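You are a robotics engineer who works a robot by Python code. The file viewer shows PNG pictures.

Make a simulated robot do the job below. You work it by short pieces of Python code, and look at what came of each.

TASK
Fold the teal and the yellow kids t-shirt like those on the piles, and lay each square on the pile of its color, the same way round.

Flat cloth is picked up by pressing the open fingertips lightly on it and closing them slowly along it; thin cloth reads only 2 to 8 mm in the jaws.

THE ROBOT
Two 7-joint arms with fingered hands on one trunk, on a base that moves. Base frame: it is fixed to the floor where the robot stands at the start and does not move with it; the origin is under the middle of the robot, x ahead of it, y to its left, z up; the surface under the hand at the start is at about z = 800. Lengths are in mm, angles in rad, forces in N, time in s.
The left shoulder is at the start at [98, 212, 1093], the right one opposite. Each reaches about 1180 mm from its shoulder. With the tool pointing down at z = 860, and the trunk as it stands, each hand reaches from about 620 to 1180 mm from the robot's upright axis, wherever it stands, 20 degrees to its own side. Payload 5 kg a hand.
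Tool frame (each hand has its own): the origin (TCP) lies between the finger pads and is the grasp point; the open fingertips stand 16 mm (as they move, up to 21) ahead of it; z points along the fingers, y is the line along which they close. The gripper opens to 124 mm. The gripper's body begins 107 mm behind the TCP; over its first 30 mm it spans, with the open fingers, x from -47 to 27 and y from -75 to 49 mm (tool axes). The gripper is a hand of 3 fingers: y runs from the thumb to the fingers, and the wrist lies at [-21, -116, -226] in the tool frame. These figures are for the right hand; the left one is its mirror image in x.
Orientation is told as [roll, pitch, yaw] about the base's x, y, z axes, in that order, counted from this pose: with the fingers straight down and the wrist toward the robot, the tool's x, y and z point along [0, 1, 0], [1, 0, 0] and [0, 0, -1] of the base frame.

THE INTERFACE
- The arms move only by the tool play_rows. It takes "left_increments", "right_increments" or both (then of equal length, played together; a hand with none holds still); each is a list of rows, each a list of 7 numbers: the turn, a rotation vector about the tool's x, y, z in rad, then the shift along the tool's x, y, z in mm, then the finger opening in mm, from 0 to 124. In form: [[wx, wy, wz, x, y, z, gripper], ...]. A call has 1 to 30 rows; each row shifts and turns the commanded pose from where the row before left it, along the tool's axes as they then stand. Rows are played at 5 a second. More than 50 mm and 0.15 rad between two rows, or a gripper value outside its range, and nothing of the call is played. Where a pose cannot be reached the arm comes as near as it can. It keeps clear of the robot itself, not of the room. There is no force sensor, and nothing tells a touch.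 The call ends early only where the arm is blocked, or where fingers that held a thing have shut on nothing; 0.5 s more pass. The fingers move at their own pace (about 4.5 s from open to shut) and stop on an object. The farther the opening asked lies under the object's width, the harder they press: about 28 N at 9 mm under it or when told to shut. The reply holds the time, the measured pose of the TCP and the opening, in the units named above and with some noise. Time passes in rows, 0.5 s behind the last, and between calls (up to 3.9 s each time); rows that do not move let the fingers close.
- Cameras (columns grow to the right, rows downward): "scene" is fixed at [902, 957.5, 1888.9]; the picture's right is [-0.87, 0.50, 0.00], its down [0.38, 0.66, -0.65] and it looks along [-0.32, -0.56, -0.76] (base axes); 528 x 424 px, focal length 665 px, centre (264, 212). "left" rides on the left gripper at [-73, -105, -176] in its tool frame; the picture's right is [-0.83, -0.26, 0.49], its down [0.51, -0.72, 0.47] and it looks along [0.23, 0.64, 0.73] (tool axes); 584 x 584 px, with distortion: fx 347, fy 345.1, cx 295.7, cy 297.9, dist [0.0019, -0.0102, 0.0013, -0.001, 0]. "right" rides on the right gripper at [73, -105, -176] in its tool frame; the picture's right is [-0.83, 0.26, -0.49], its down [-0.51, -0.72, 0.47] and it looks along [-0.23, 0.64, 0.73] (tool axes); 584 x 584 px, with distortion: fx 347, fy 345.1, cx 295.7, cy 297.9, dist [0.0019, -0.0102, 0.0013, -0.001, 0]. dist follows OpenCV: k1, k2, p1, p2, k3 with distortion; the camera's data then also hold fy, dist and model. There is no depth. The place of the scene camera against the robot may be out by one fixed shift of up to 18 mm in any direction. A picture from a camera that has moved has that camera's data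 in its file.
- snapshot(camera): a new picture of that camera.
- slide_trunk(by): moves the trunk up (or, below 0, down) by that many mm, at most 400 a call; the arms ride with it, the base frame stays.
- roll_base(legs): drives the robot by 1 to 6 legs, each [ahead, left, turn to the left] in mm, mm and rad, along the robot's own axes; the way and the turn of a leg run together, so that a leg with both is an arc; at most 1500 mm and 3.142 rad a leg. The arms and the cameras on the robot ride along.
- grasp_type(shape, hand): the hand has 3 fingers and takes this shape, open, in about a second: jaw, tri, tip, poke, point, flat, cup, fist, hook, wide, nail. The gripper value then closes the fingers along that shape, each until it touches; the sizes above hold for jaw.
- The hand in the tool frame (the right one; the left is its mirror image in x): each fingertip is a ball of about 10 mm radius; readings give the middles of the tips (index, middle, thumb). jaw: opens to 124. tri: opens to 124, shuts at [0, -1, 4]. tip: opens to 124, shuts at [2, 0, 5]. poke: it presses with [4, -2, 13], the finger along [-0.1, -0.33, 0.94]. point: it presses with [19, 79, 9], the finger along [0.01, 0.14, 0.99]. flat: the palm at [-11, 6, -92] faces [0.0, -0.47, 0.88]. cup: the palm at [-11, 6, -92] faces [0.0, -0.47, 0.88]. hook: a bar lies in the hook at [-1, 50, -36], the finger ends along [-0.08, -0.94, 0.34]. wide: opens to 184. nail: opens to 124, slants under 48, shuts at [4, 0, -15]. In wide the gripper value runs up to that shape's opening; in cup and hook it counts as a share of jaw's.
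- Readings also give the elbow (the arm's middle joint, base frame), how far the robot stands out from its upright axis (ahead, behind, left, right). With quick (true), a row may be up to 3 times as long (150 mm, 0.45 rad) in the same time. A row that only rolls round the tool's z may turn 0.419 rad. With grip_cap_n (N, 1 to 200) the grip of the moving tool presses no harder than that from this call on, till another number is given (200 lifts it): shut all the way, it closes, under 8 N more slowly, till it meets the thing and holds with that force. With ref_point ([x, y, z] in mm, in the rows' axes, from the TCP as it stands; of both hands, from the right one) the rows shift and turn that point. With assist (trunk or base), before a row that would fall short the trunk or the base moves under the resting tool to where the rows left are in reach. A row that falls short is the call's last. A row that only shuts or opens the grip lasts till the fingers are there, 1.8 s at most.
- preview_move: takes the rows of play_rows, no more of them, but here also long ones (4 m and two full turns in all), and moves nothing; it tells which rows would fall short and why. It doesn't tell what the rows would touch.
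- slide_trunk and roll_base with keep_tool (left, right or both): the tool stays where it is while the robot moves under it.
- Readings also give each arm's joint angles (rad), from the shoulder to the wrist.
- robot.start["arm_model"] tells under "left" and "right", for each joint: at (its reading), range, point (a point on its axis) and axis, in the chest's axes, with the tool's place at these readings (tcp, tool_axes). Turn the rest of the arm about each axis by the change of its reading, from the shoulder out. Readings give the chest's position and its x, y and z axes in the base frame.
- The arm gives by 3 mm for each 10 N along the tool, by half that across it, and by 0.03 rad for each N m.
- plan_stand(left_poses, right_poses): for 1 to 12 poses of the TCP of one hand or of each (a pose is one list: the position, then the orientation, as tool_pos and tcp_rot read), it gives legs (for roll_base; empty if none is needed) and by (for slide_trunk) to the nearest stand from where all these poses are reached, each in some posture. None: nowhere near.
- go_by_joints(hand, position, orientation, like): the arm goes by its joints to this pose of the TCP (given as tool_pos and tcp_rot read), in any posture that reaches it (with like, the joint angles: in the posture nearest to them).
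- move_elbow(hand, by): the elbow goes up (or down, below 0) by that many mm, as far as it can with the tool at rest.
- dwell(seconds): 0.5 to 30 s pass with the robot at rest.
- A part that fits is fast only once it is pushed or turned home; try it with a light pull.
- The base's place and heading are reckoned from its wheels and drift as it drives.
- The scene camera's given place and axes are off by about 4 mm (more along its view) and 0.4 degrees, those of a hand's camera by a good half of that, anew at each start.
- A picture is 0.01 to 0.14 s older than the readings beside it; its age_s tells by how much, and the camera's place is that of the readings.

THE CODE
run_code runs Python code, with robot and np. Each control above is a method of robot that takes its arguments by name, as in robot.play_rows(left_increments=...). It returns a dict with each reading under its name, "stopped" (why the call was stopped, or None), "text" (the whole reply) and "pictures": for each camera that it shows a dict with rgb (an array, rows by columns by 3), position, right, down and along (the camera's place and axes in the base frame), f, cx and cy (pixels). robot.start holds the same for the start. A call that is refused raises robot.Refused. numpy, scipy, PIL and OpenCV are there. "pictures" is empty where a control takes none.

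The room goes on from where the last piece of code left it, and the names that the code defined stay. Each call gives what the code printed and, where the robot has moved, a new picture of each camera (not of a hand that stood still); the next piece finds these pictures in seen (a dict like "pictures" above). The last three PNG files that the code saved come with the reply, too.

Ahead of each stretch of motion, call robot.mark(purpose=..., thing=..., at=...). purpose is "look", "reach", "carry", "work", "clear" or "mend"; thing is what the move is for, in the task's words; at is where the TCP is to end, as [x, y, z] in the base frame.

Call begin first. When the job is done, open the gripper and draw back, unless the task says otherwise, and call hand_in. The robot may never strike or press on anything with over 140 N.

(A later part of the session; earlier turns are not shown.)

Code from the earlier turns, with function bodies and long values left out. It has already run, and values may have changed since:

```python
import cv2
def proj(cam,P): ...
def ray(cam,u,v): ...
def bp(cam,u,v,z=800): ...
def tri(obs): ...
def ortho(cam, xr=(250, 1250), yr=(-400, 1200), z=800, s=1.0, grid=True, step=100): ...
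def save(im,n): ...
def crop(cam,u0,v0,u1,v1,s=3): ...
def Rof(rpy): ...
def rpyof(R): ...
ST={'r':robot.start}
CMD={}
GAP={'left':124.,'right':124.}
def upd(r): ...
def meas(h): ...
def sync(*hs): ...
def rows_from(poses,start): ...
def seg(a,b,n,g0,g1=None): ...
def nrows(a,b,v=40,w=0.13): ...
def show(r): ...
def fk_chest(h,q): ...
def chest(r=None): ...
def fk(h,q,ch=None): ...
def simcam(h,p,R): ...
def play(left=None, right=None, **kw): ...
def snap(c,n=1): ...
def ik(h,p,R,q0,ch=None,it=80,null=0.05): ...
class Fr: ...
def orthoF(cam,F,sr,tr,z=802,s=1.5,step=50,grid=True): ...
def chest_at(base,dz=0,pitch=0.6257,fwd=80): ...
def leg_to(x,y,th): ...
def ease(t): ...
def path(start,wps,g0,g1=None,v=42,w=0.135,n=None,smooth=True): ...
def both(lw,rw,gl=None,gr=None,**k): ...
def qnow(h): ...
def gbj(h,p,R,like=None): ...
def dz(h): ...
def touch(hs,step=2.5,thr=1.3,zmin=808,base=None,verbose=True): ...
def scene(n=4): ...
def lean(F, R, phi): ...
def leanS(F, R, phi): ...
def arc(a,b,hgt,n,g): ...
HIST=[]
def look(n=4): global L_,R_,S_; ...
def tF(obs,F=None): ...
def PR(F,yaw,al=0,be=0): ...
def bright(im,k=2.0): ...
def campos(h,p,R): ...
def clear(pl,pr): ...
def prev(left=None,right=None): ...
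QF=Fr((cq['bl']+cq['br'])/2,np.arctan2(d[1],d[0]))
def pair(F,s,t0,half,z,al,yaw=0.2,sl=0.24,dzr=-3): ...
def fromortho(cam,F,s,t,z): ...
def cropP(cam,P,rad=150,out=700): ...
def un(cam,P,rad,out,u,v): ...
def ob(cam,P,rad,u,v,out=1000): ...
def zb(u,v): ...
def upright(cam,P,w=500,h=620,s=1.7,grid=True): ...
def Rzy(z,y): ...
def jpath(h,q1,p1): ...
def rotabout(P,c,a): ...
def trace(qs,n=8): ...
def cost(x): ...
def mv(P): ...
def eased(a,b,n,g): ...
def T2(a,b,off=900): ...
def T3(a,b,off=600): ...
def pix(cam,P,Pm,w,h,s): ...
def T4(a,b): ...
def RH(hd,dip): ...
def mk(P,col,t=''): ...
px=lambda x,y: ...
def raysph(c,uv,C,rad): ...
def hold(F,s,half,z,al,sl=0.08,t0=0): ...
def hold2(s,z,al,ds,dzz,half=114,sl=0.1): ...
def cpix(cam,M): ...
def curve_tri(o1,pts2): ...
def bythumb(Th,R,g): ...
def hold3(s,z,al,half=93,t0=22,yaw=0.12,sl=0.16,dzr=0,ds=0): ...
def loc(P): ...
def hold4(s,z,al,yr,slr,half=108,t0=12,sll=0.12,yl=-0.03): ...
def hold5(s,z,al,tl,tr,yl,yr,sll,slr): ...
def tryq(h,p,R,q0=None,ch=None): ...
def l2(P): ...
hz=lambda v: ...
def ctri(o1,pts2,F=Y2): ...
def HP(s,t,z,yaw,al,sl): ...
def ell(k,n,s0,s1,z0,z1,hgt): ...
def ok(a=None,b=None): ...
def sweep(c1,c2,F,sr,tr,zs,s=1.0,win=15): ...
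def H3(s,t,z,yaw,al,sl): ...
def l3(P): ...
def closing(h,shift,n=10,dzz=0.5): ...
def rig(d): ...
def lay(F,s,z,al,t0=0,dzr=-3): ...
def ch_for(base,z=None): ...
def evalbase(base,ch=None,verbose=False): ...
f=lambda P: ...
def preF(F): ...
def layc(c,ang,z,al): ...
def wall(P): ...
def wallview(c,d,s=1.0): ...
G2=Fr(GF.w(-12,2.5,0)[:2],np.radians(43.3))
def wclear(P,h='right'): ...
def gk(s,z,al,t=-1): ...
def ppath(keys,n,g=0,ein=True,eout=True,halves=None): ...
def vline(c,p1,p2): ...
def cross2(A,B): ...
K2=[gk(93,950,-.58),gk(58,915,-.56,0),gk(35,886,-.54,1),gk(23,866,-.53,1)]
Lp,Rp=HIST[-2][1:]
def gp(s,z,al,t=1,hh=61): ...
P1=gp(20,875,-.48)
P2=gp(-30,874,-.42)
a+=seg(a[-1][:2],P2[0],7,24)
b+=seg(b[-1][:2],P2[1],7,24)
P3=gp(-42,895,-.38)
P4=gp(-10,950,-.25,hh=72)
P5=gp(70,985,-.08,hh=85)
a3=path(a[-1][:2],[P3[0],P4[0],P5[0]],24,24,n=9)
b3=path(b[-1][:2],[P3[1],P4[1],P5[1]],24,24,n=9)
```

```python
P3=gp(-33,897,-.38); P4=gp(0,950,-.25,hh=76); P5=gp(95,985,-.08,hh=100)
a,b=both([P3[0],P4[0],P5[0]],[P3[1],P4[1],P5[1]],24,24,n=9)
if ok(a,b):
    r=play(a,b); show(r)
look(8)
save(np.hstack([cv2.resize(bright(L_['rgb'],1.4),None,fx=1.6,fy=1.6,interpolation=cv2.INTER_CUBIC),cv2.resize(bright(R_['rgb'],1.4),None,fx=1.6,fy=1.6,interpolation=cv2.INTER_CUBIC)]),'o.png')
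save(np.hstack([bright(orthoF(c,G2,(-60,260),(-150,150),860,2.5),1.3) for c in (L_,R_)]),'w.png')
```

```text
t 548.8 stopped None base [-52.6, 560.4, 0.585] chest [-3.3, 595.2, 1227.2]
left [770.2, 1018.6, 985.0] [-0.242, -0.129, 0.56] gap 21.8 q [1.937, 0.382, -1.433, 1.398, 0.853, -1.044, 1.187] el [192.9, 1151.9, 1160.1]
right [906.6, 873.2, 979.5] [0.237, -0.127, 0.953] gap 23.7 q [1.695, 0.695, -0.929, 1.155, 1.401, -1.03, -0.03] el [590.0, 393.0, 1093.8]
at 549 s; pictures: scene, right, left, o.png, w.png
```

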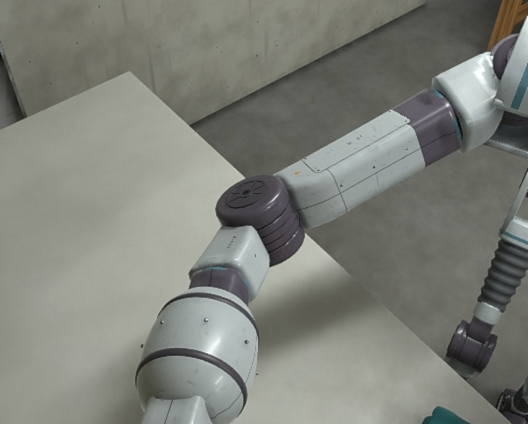

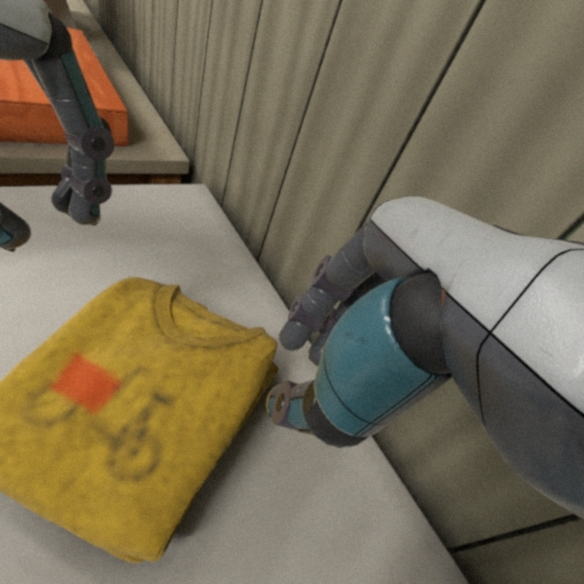

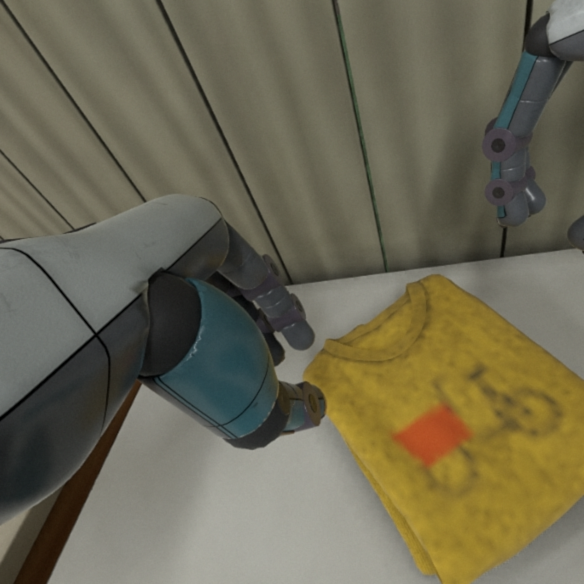

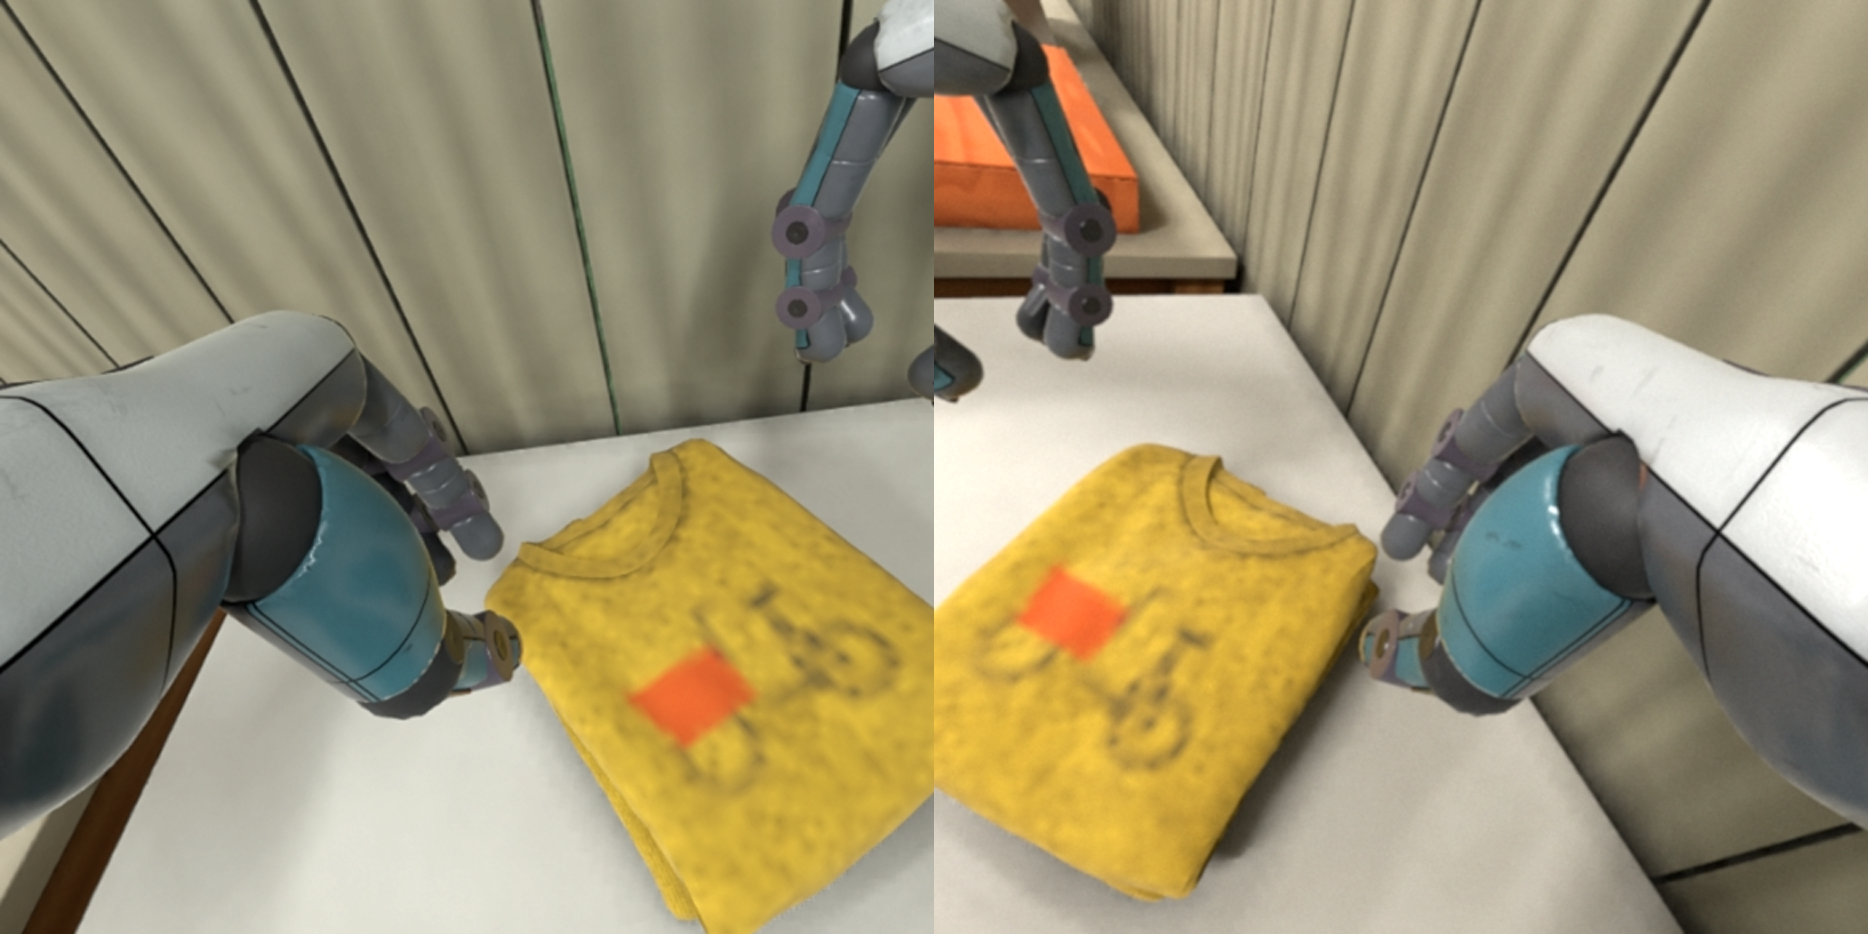

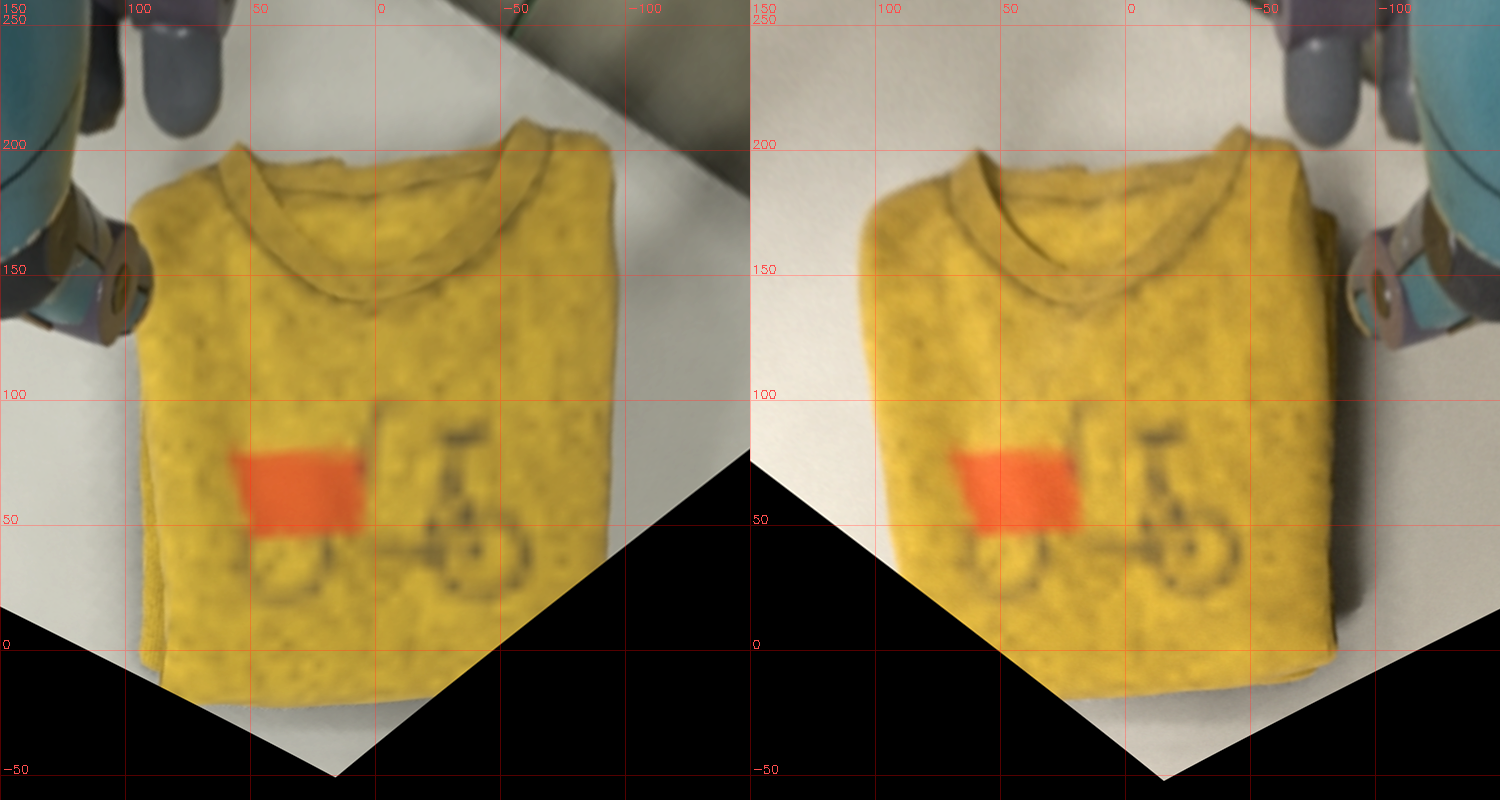

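```python
def shifted(c,d): 
    c=dict(c); c['position']=c['position']+np.array(d,float); return c
# right frame reads about +6 mm in t: correct it
Rc=shifted(R_,-6*np.r_[G2.v,0])
sr=(-30,230);tr=(-120,120)
Z,Q=sweep(L_,Rc,G2,sr,tr,np.arange(820,900,1.5))
print('t   ',list(range(90,-91,-15)))
for s in range(200,-21,-15):
    print('%4d'%s,' '.join(('%4d'%(Z[sr[1]-s,tr[1]-t]) if Q[sr[1]-s,tr[1]-t]>0.5 else '   .') for t in range(90,-91,-15)))
Lp,Rp=HIST[-4][1:]
Zp,Qp=sweep(Lp,shifted(Rp,-6*np.r_[G2.v,0]),G2,sr,tr,np.arange(810,870,1.5))
print('pile before')
for s in range(140,30,-15):
    print('%4d'%s,' '.join(('%4d'%(Zp[sr[1]-s,tr[1]-t]) if Qp[sr[1]-s,tr[1]-t]>0.5 else '   .') for t in range(90,-91,-15)))
for nm,(l,r_) in dict(tipL=((523,543),(1220-934,457)),tipR=((653,454),(1353-934,524)),box_tr=((712,645),(1130-934,613)),box_br=((757,694),(1088-934,661))).items():
    print(nm,tF([(L_,l[0]/1.6,l[1]/1.6),(Rc,r_[0]/1.6,r_[1]/1.6)],G2))
for nm,(l,r_) in dict(tr=((661,758),(1164-934,733)),br=((687,813),(1122-934,786))).items():
    print('pile',nm,tF([(Lp,l[0]/1.6,l[1]/1.6),(shifted(Rp,-6*np.r_[G2.v,0]),r_[0]/1.6,r_[1]/1.6)],G2))
```

```text
t    [90, 75, 60, 45, 30, 15, 0, -15, -30, -45, -60, -75, -90]
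 200  848    .  835  863    .  820  878  883  853  851  880    .    .
 185    .    .  836  866  896  863  893  898  862    .  889    .    .
 170  820    .  869  869  869  866  866  869  874  880  883  899    .
 155    .    .  871  871  871  868  869  875  880  881  884  874    .
 140    .    .  869  872  872  872  874  878  880  883  886  872  866
 125    .  869  869  871  871  874  877  880  881  884  886  833  829
 110  872  871  869  869  872  877  880  881  883  884  884  833  865
  95  871  871  869  869  874  878  880  883  883  883  883    .  860
  80  871  872  868  868  874  877  878  880  881  881  880    .  860
  65    .  871  868  866  874  874  875  877  877  878  878  863    .
  50    .    .  866  866  871  871  871  872  874  874  875    .    .
  35    .    .    .  866  871  871  869  869  871  874    .    .    .
  20    .    .    .    .  869  869  868  868  869    .    .    .    .
   5    .    .    .    .    .    .  865    .  841  836    .    .    .
 -10    .    .    .    .    .    .    .    .  854    .    .    .    .
pile before
 140    .  814  828  828  828  829  862  829  831  834  835  835  832
 125    .  831  834  829  834  862  868  841  841  844  847  837  835
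 110    .  834  843  835  843  831  829    .  853  855  856  840  838
  95    .  835  837  835  852  831  831  831  832  868    .  841  840
  80  810  819  834  834  832  832  832  831    .    .  841    .    .
  65  814  823  835  835  831  831    .    .    .  838  838  822  813
  50  819  829  838  838  829  831  847  834    .    .  837  828  819
  35  825  834  844  852    .    .  853    .    .  849  843  834  823
tipL (array([203.7,  54. , 856.3]), array([0.7, 0.7]))
tipR (array([200.2, -53.1, 871.8]), array([0.9, 0.9]))
box_tr (array([ 72.9,   8.7, 874. ]), array([0.3, 0.3]))
box_br (array([ 45. ,   7.4, 870.1]), array([0.8, 0.8]))
pile tr (array([ 96.2,   8. , 836.9]), array([0.4, 0.4]))
pile br (array([ 72.1,   9.9, 829.9]), array([1.1, 1.1]))
at 549 s; pictures: none, as the robot has not moved
```

```python
TIP=np.array([-4,131,-24.])
def flatpose(F,s,t,zb,yaw,al,sl=0):
    R=lean(F,PR(F,yaw,al),sl); return (F.w(s,t,zb+10)-R@TIP,R)
def report(P):
    for nm,v in dict(tcp=(0,0,0),palm=(-11,6,-92),cam=(73,-105,-176),wrist=(-21,-116,-226),tipend=(-4,141,-20)).items():
        W=P[0]+P[1]@np.array(v,float); print('  ',nm,W.round(),'G2',G2.l(W).round(),'QF',QF.l(W).round(),'wall',wall(W))
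for yaw,al in ((.2,-.40),(.35,-.38)):
    P=flatpose(G2,178,-36,858,yaw,al); print(yaw,al); report(P)
    q,e_,pts=ik('right',P[0],P[1],qnow('right'),null=0.0); print(q.round(2),round(e_,1),pts[3].round())
print('now'); report(CMD['right'])
```

```text
0.2 -0.4
   tcp [856. 887. 795.] G2 [ 68. -54.] QF [ 440. -118.] wall 202.9
   palm [848. 856. 882.] G2 [ 41. -71.] QF [ 418. -142.] wall 216.8
   cam [701. 794. 916.] G2 [-108.  -15.] QF [ 260. -130.] wall 371.9
   wrist [761. 716. 958.] G2 [-119. -113.] QF [ 277. -227.] wall 327.0
   tipend [930. 984. 868.] G2 [189. -34.] QF [550. -65.] wall 113.2
[ 1.34  0.75 -0.97  1.43  0.79 -0.52  0.31] 0.0 [537. 335. 985.]
0.35 -0.38
   tcp [869. 877. 797.] G2 [ 71. -71.] QF [ 447. -133.] wall 191.6
   palm [867. 846. 885.] G2 [ 48. -91.] QF [ 431. -159.] wall 199.9
   cam [731. 764. 922.] G2 [-107.  -58.] QF [ 273. -170.] wall 347.6
   wrist [802. 696. 964.] G2 [-102. -156.] QF [ 305. -263.] wall 289.7
   tipend [928. 985. 868.] G2 [188. -32.] QF [549. -63.] wall 114.4
[ 1.37  0.75 -0.95  1.33  1.23 -0.52 -0.18] 0.0 [543. 339. 995.]
now
   tcp [906. 873. 981.] G2 [ 95. -99.] QF [ 478. -153.] wall 155.9
   palm [ 930.  850. 1068.] G2 [  96. -132.] QF [ 488. -184.] wall 137.2
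   cam [ 808.  786. 1154.] G2 [-37. -95.] QF [ 350. -186.] wall 268.7
   wrist [ 883.  714. 1179.] G2 [ -31. -199.] QF [ 385. -284.] wall 207.0
   tipend [ 993.  980. 1018.] G2 [231. -81.] QF [604. -98.] wall 51.6
at 549 s; pictures: none, as the robot has not moved
```

```python
Pp=flatpose(G2,176,-34,858,.32,-.39)
robot.mark(purpose='work',thing='yellow kids t-shirt',at=[float(x) for x in Pp[0]])
r=upd(robot.grasp_type(shape='flat',hand='right')); print(r['right_fingertips'],r['right_finger_gap'],r['right_shape'],r['stopped'])
GAP['right']=124
tips=np.array(r['right_fingertips'])
print([ (Pp[0]+Pp[1]@t).round() for t in tips])
```

```text
[[15.2, 112.5, -22.5], [-16.0, 127.2, -20.0], [57.4, 64.8, -55.3]] 119.1 flat None
[array([896., 970., 860.]), array([930., 968., 863.]), array([832., 941., 872.])]
at 550 s; pictures: scene, right
```

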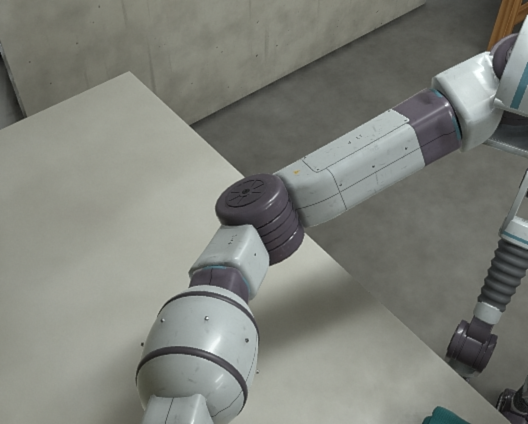

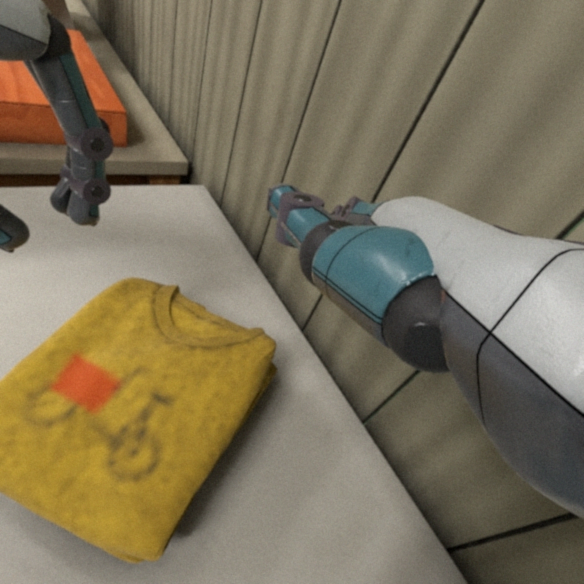

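```python
TIP=np.array([0,120,-21.])
fp=lambda z,s=166,t=-40: flatpose(G2,s,t,z,.25,-.38)
report(fp(858))
b=path(CMD['right'],[flatpose(G2,180,-50,950,.25,-.3,-.08),fp(905),fp(880)],124,v=25,w=.1); b+=seg(b[-1][:2],fp(866),3,124)
print(len(b),min(wall(x[0]+x[1]@np.array([-16,141,-20])) for x in b),clear([(*CMD['left'],24)],b))
if ok(None,b):
    r=play(None,b); show(r); print(dz('right'),r['right_fingertips'])
look(3)
save(np.hstack([cv2.resize(bright(L_['rgb'],1.4),None,fx=1.6,fy=1.6,interpolation=cv2.INTER_CUBIC),cv2.resize(bright(R_['rgb'],1.4),None,fx=1.6,fy=1.6,interpolation=cv2.INTER_CUBIC)]),'o.png')
```

```text
tcp [862. 877. 804.] G2 [ 66. -66.] QF [ 441. -129.] wall 198.8
   palm [856. 847. 892.] G2 [ 41. -83.] QF [ 422. -153.] wall 210.0
   cam [713. 779. 928.] G2 [-110.  -35.] QF [ 263. -149.] wall 362.7
   wrist [777. 704. 971.] G2 [-115. -133.] QF [ 286. -245.] wall 312.9
   tipend [932. 979. 875.] G2 [186. -39.] QF [549. -70.] wall 112.3
10 55.8 121
t 552.1 stopped None base [-52.6, 560.4, 0.585] chest [-3.1, 594.7, 1227.6]
left [769.8, 1017.7, 985.3] [-0.238, -0.133, 0.559] gap 21.8 q [1.936, 0.382, -1.435, 1.403, 0.846, -1.045, 1.19] el [192.1, 1153.1, 1160.0]
right [862.7, 876.8, 810.9] [0.002, -0.384, 1.007] gap 0.0 q [1.375, 0.771, -0.974, 1.414, 0.965, -0.532, 0.145] el [543.2, 327.9, 998.9]
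-1.0875863233353584 [[16.0, 120.6, -31.3], [-15.5, 130.4, -23.9], [50.9, 68.7, -57.9]]
at 553 s; pictures: scene, right, o.png
```

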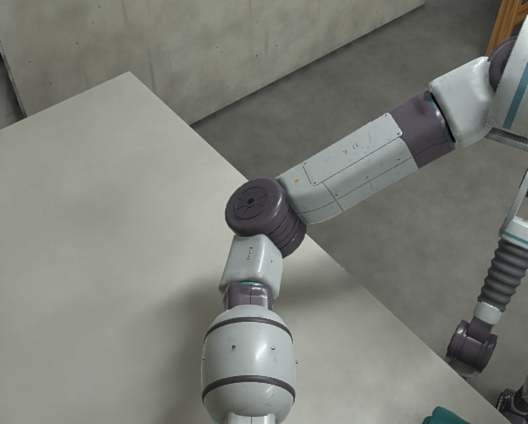

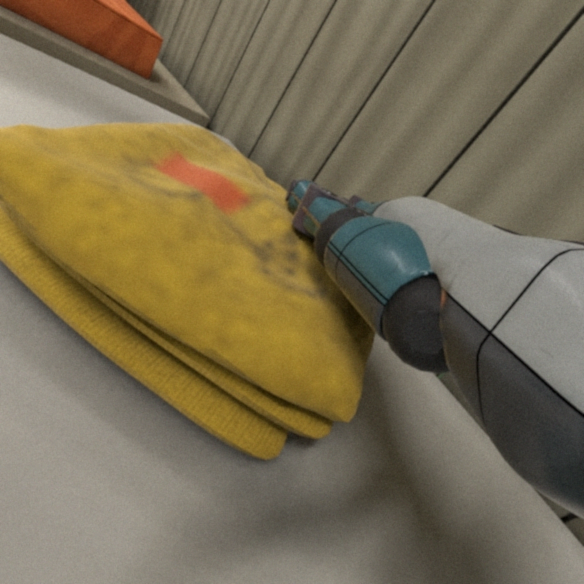

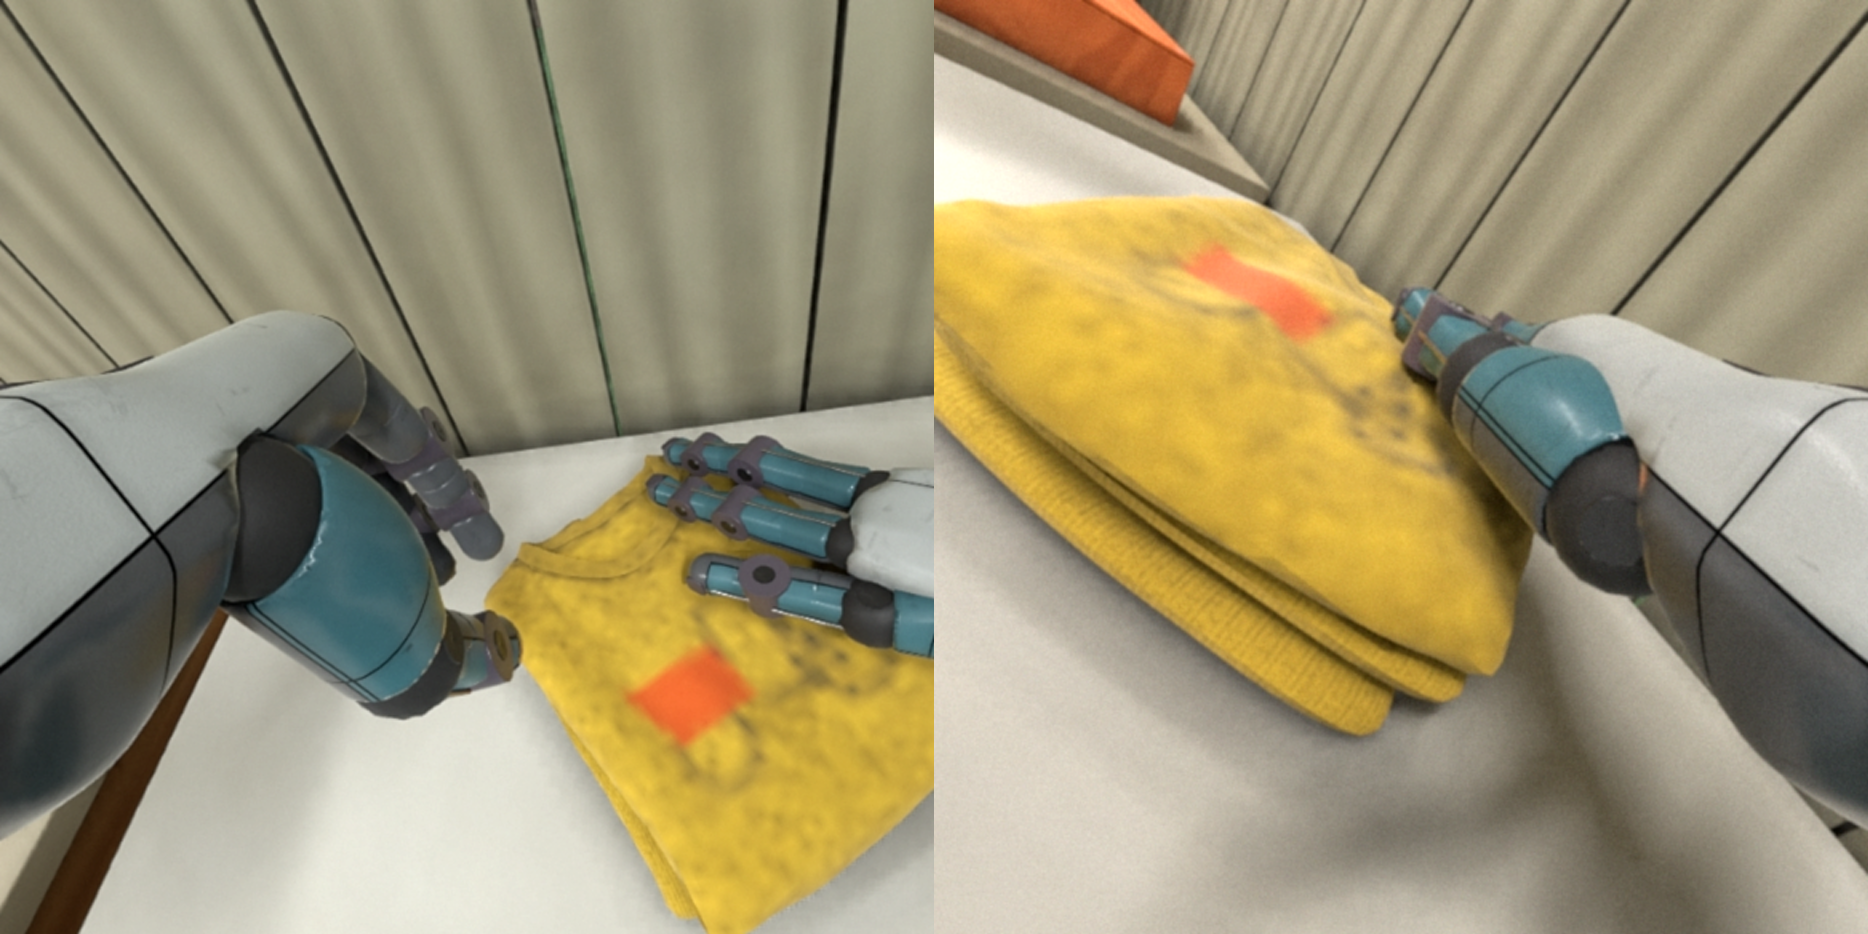

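```python
def tipz():
    p,R=meas('right'); return [round(float((p+R@np.array(t))[2]-10),1) for t in ST['r']['right_fingertips']]
print(tipz())
base_dz=dz('right')
for k in range(4):
    b=seg(CMD['right'],(CMD['right'][0]-[0,0,6 if k==0 else 3.5],CMD['right'][1]),2 if k==0 else 1,124)
    r=play(None,b); print(round(CMD['right'][0][2],1),round(dz('right'),1),r['right_tcp_rot'],r['right_fingertips'],tipz())
    if dz('right')-base_dz>1.6 or r['stopped'] or abs(r['right_tcp_rot'][1]+.384)>.015: break
look(3)
save(np.hstack([cv2.resize(bright(L_['rgb'],1.4),None,fx=1.6,fy=1.6,interpolation=cv2.INTER_CUBIC),cv2.resize(bright(R_['rgb'],1.4),None,fx=1.6,fy=1.6,interpolation=cv2.INTER_CUBIC)]),'o.png')
```

```text
[875.1, 871.9, 880.4]
806.0 -0.5 [0.002, -0.384, 1.007] [[16.0, 120.6, -31.3], [-15.5, 130.4, -23.9], [50.9, 68.7, -57.9]] [869.7, 866.5, 875.0]
802.5 -0.3 [0.002, -0.384, 1.007] [[16.0, 118.6, -30.6], [-15.5, 130.4, -23.9], [50.9, 68.7, -57.9]] [865.0, 863.2, 871.7]
799.0 -0.8 [0.002, -0.384, 1.007] [[16.9, 121.6, -36.0], [-15.5, 130.4, -23.9], [50.9, 68.7, -57.9]] [867.2, 859.2, 867.7]
795.5 0.1 [0.002, -0.387, 1.007] [[16.3, 118.3, -30.2], [-15.5, 130.4, -23.9], [50.9, 68.7, -57.9]] [858.2, 856.9, 865.2]
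at 557 s; pictures: scene, right, o.png
```

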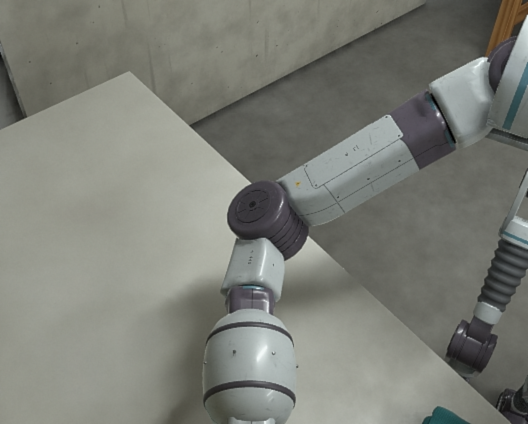

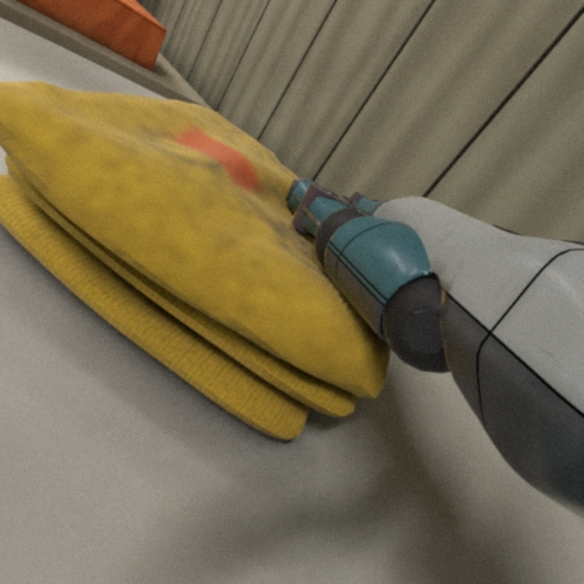

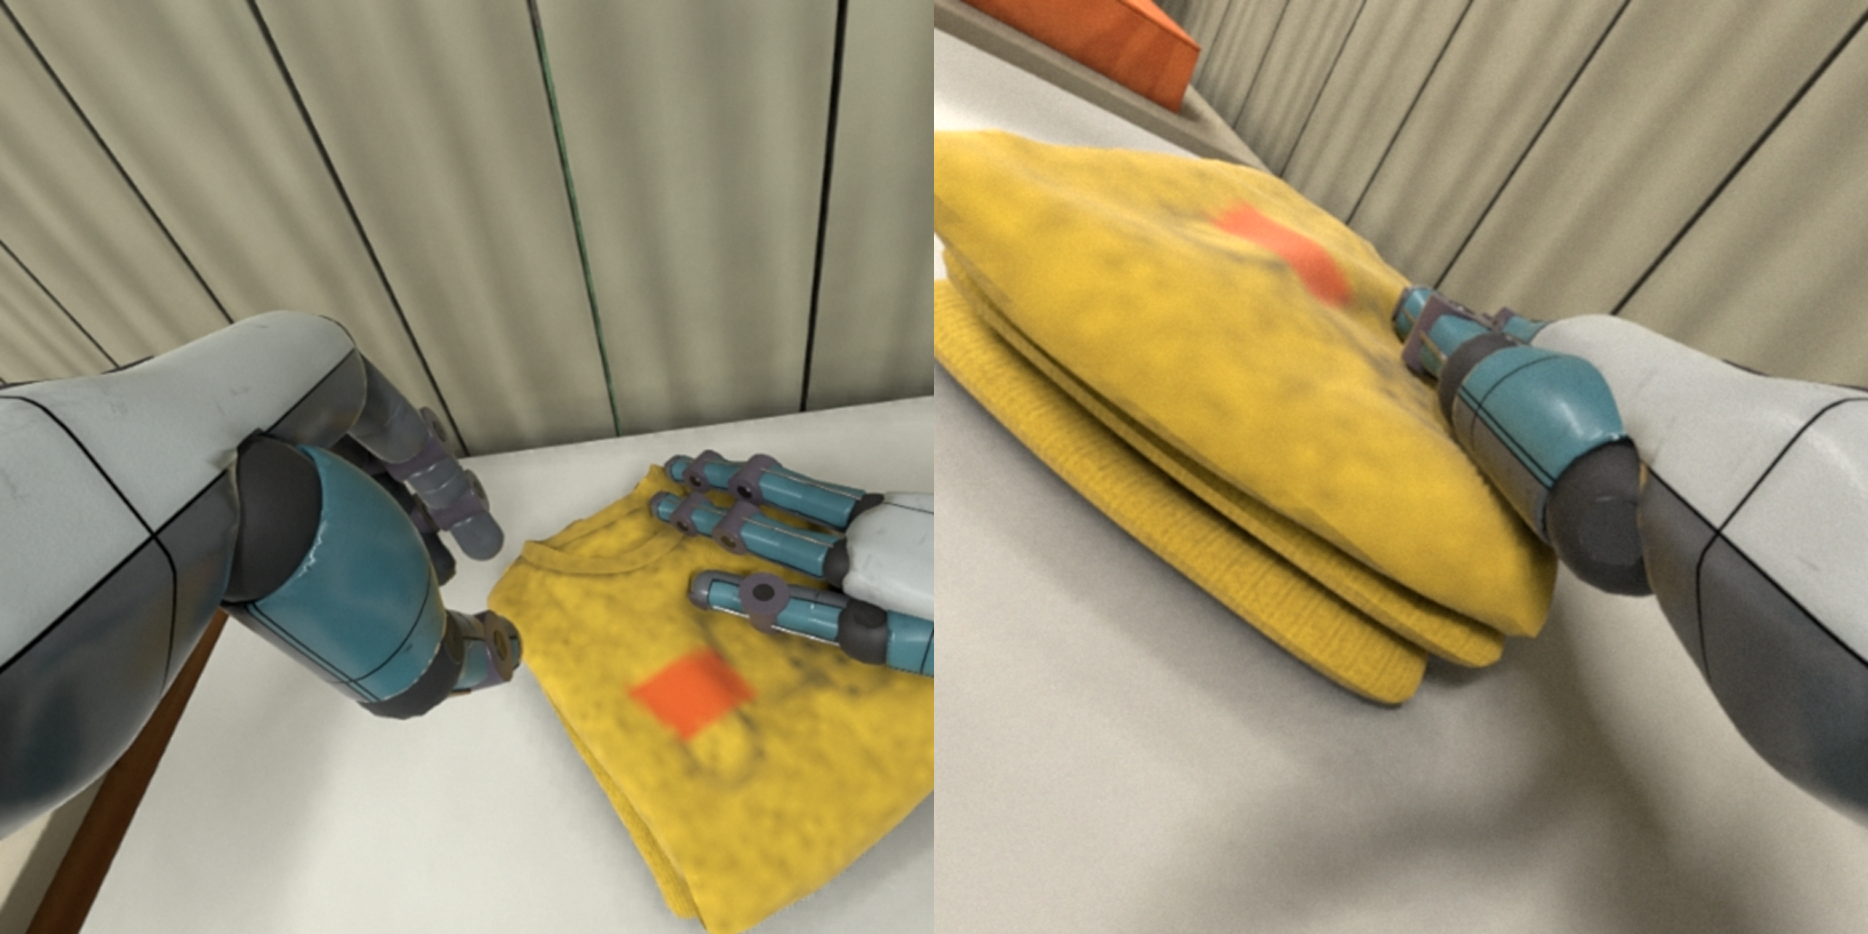

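```python
p,R=CMD['right']
b=seg((p,R),(p-[0,0,3],R),1,124); b+=[b[-1]]*2
Pv=gp(80,985,-.12,hh=100)[1]
b+=path(b[-1][:2],[(p+[0,0,40],R),(p+[0,0,80],R),Pv],124,v=25,w=.1)
robot.mark(purpose='clear',thing='yellow kids t-shirt',at=[float(x) for x in Pv[0]])
print(min(wall(x[0]+x[1]@np.array([-16,141,-20])) for x in b))
if ok(None,b):
    r=play(None,b); show(r)
look(8)
Rc=shifted(R_,-6*np.r_[G2.v,0])
Z2,Q2=sweep(L_,Rc,G2,sr,tr,np.arange(820,900,1.5))
print('t   ',list(range(90,-91,-15)))
for s in range(200,-21,-15):
    print('%4d'%s,' '.join(('%4d'%(Z2[sr[1]-s,tr[1]-t]) if Q2[sr[1]-s,tr[1]-t]>0.5 else '   .') for t in range(90,-91,-15)))
save(np.hstack([bright(orthoF(c,G2,(-60,260),(-150,150),862,2.5),1.3) for c in (L_,Rc)]),'w.png')
```

```text
56.0
t 559.4 stopped None base [-52.6, 560.3, 0.585] chest [-3.5, 595.0, 1226.7]
left [769.6, 1017.6, 985.2] [-0.237, -0.133, 0.559] gap 21.8 q [1.937, 0.382, -1.435, 1.403, 0.846, -1.045, 1.19] el [192.1, 1153.1, 1160.0]
right [896.0, 862.2, 980.3] [0.243, -0.171, 0.944] gap 0.0 q [1.649, 0.742, -0.902, 1.248, 1.391, -0.986, 0.005] el [585.0, 366.8, 1084.1]
t    [90, 75, 60, 45, 30, 15, 0, -15, -30, -45, -60, -75, -90]
 200  874    .  832  863  833  838  838  880  890  886  871    .    .
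 185    .    .    .  866  866  841  841  862  860    .  872  877    .
 170    .  865  868  869  869  865  865  865  862  871  872  865    .
 155    .    .  869  871    .  866  868  868  871  874    .  866  859
 140    .    .  869  871  869  869  872  875  874  875  880  866  860
 125    .  869  869  869  869  871  874  877  877  878  880  829  862
 110  869  869  869  869  871  874  874  874  878  880  880    .  862
  95  871  871  869  869  872  875  872  872  877  880  880    .  859
  80    .  871  868  869  874  874  872  871  874  877  877    .  860
  65    .  871  868  866  874  871  869  869  869  874  875  863  860
  50    .  868  866  866  871  871  869  868  869  871  872    .    .
  35    .    .  865  866  871  871  869  868  869  872    .    .    .
  20    .    .    .    .  871  869  868  868  869    .    .    .    .
   5    .    .    .    .    .  866  865    .    .  845    .    .    .
 -10    .    .    .    .    .    .    .    .    .    .    .    .    .
at 559 s; pictures: scene, right, w.png
```

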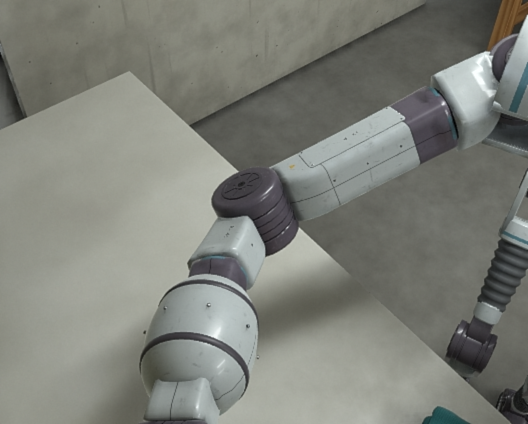

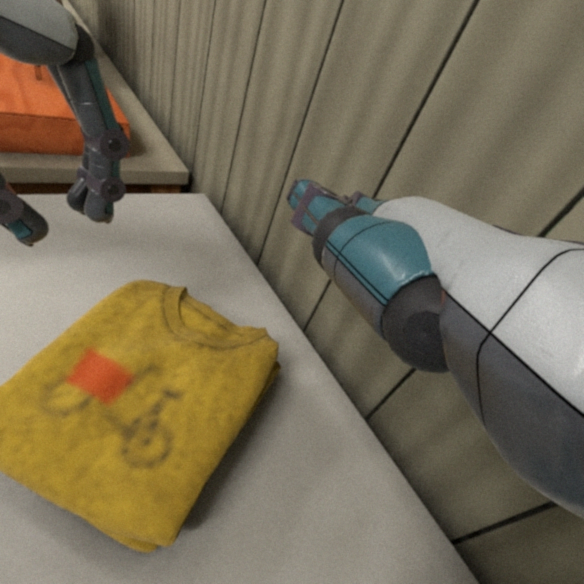

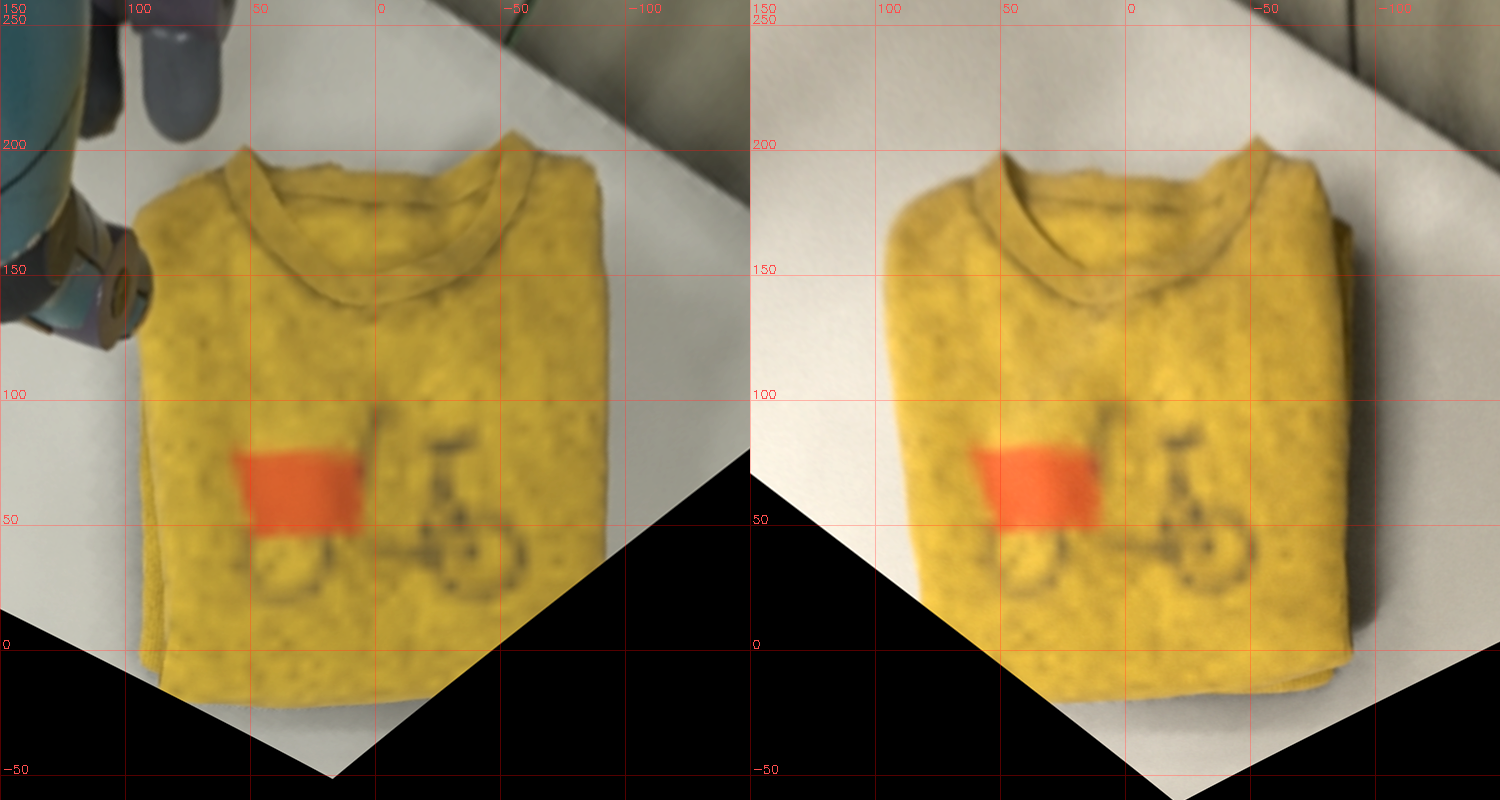

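```python
Pb=pair(QF,120,0,115,1030,-.08,yaw=.22,sl=.24,dzr=-3)
robot.mark(purpose='clear',thing='yellow kids t-shirt',at=[float(x) for x in Pb[1][0]])
r=upd(robot.grasp_type(shape='jaw',hand='right')); print(r['right_finger_gap'],r['right_shape']); GAP['right']=124
Pm_=gp(0,1025,-.1,hh=108)
a,b=both([Pm_[0],Pb[0]],[Pm_[1],Pb[1]],100,124,v=35)
print(len(a),clear(a,b))
if ok(a,b):
    r=play(a,b); show(r)
look(8)
save(np.hstack([cv2.resize(bright(L_['rgb'],1.6),None,fx=1.6,fy=1.6,interpolation=cv2.INTER_CUBIC),cv2.resize(bright(R_['rgb'],1.6),None,fx=1.6,fy=1.6,interpolation=cv2.INTER_CUBIC)]),'o.png')
save(np.hstack([bright(orthoF(c,QF,(-70,290),(-160,160),865,2.4),2.0) for c in (L_,R_)]),'w.png')
```

```text
119.9 jaw
11 145
t 563.8 stopped None base [-52.5, 560.3, 0.585] chest [-3.3, 594.7, 1227.8]
left [465.0, 947.6, 1030.8] [-0.237, -0.129, 0.276] gap 101.4 q [1.93, 0.911, -1.384, 2.26, 0.96, -1.117, 1.204] el [-37.0, 1254.2, 1179.0]
right [570.5, 743.1, 1026.9] [0.237, -0.131, 0.667] gap 124.0 q [1.484, 1.192, -0.894, 2.375, 0.951, -1.213, 1.126] el [519.0, 166.0, 1124.2]
at 564 s; pictures: scene, right, left, o.png, w.png
```

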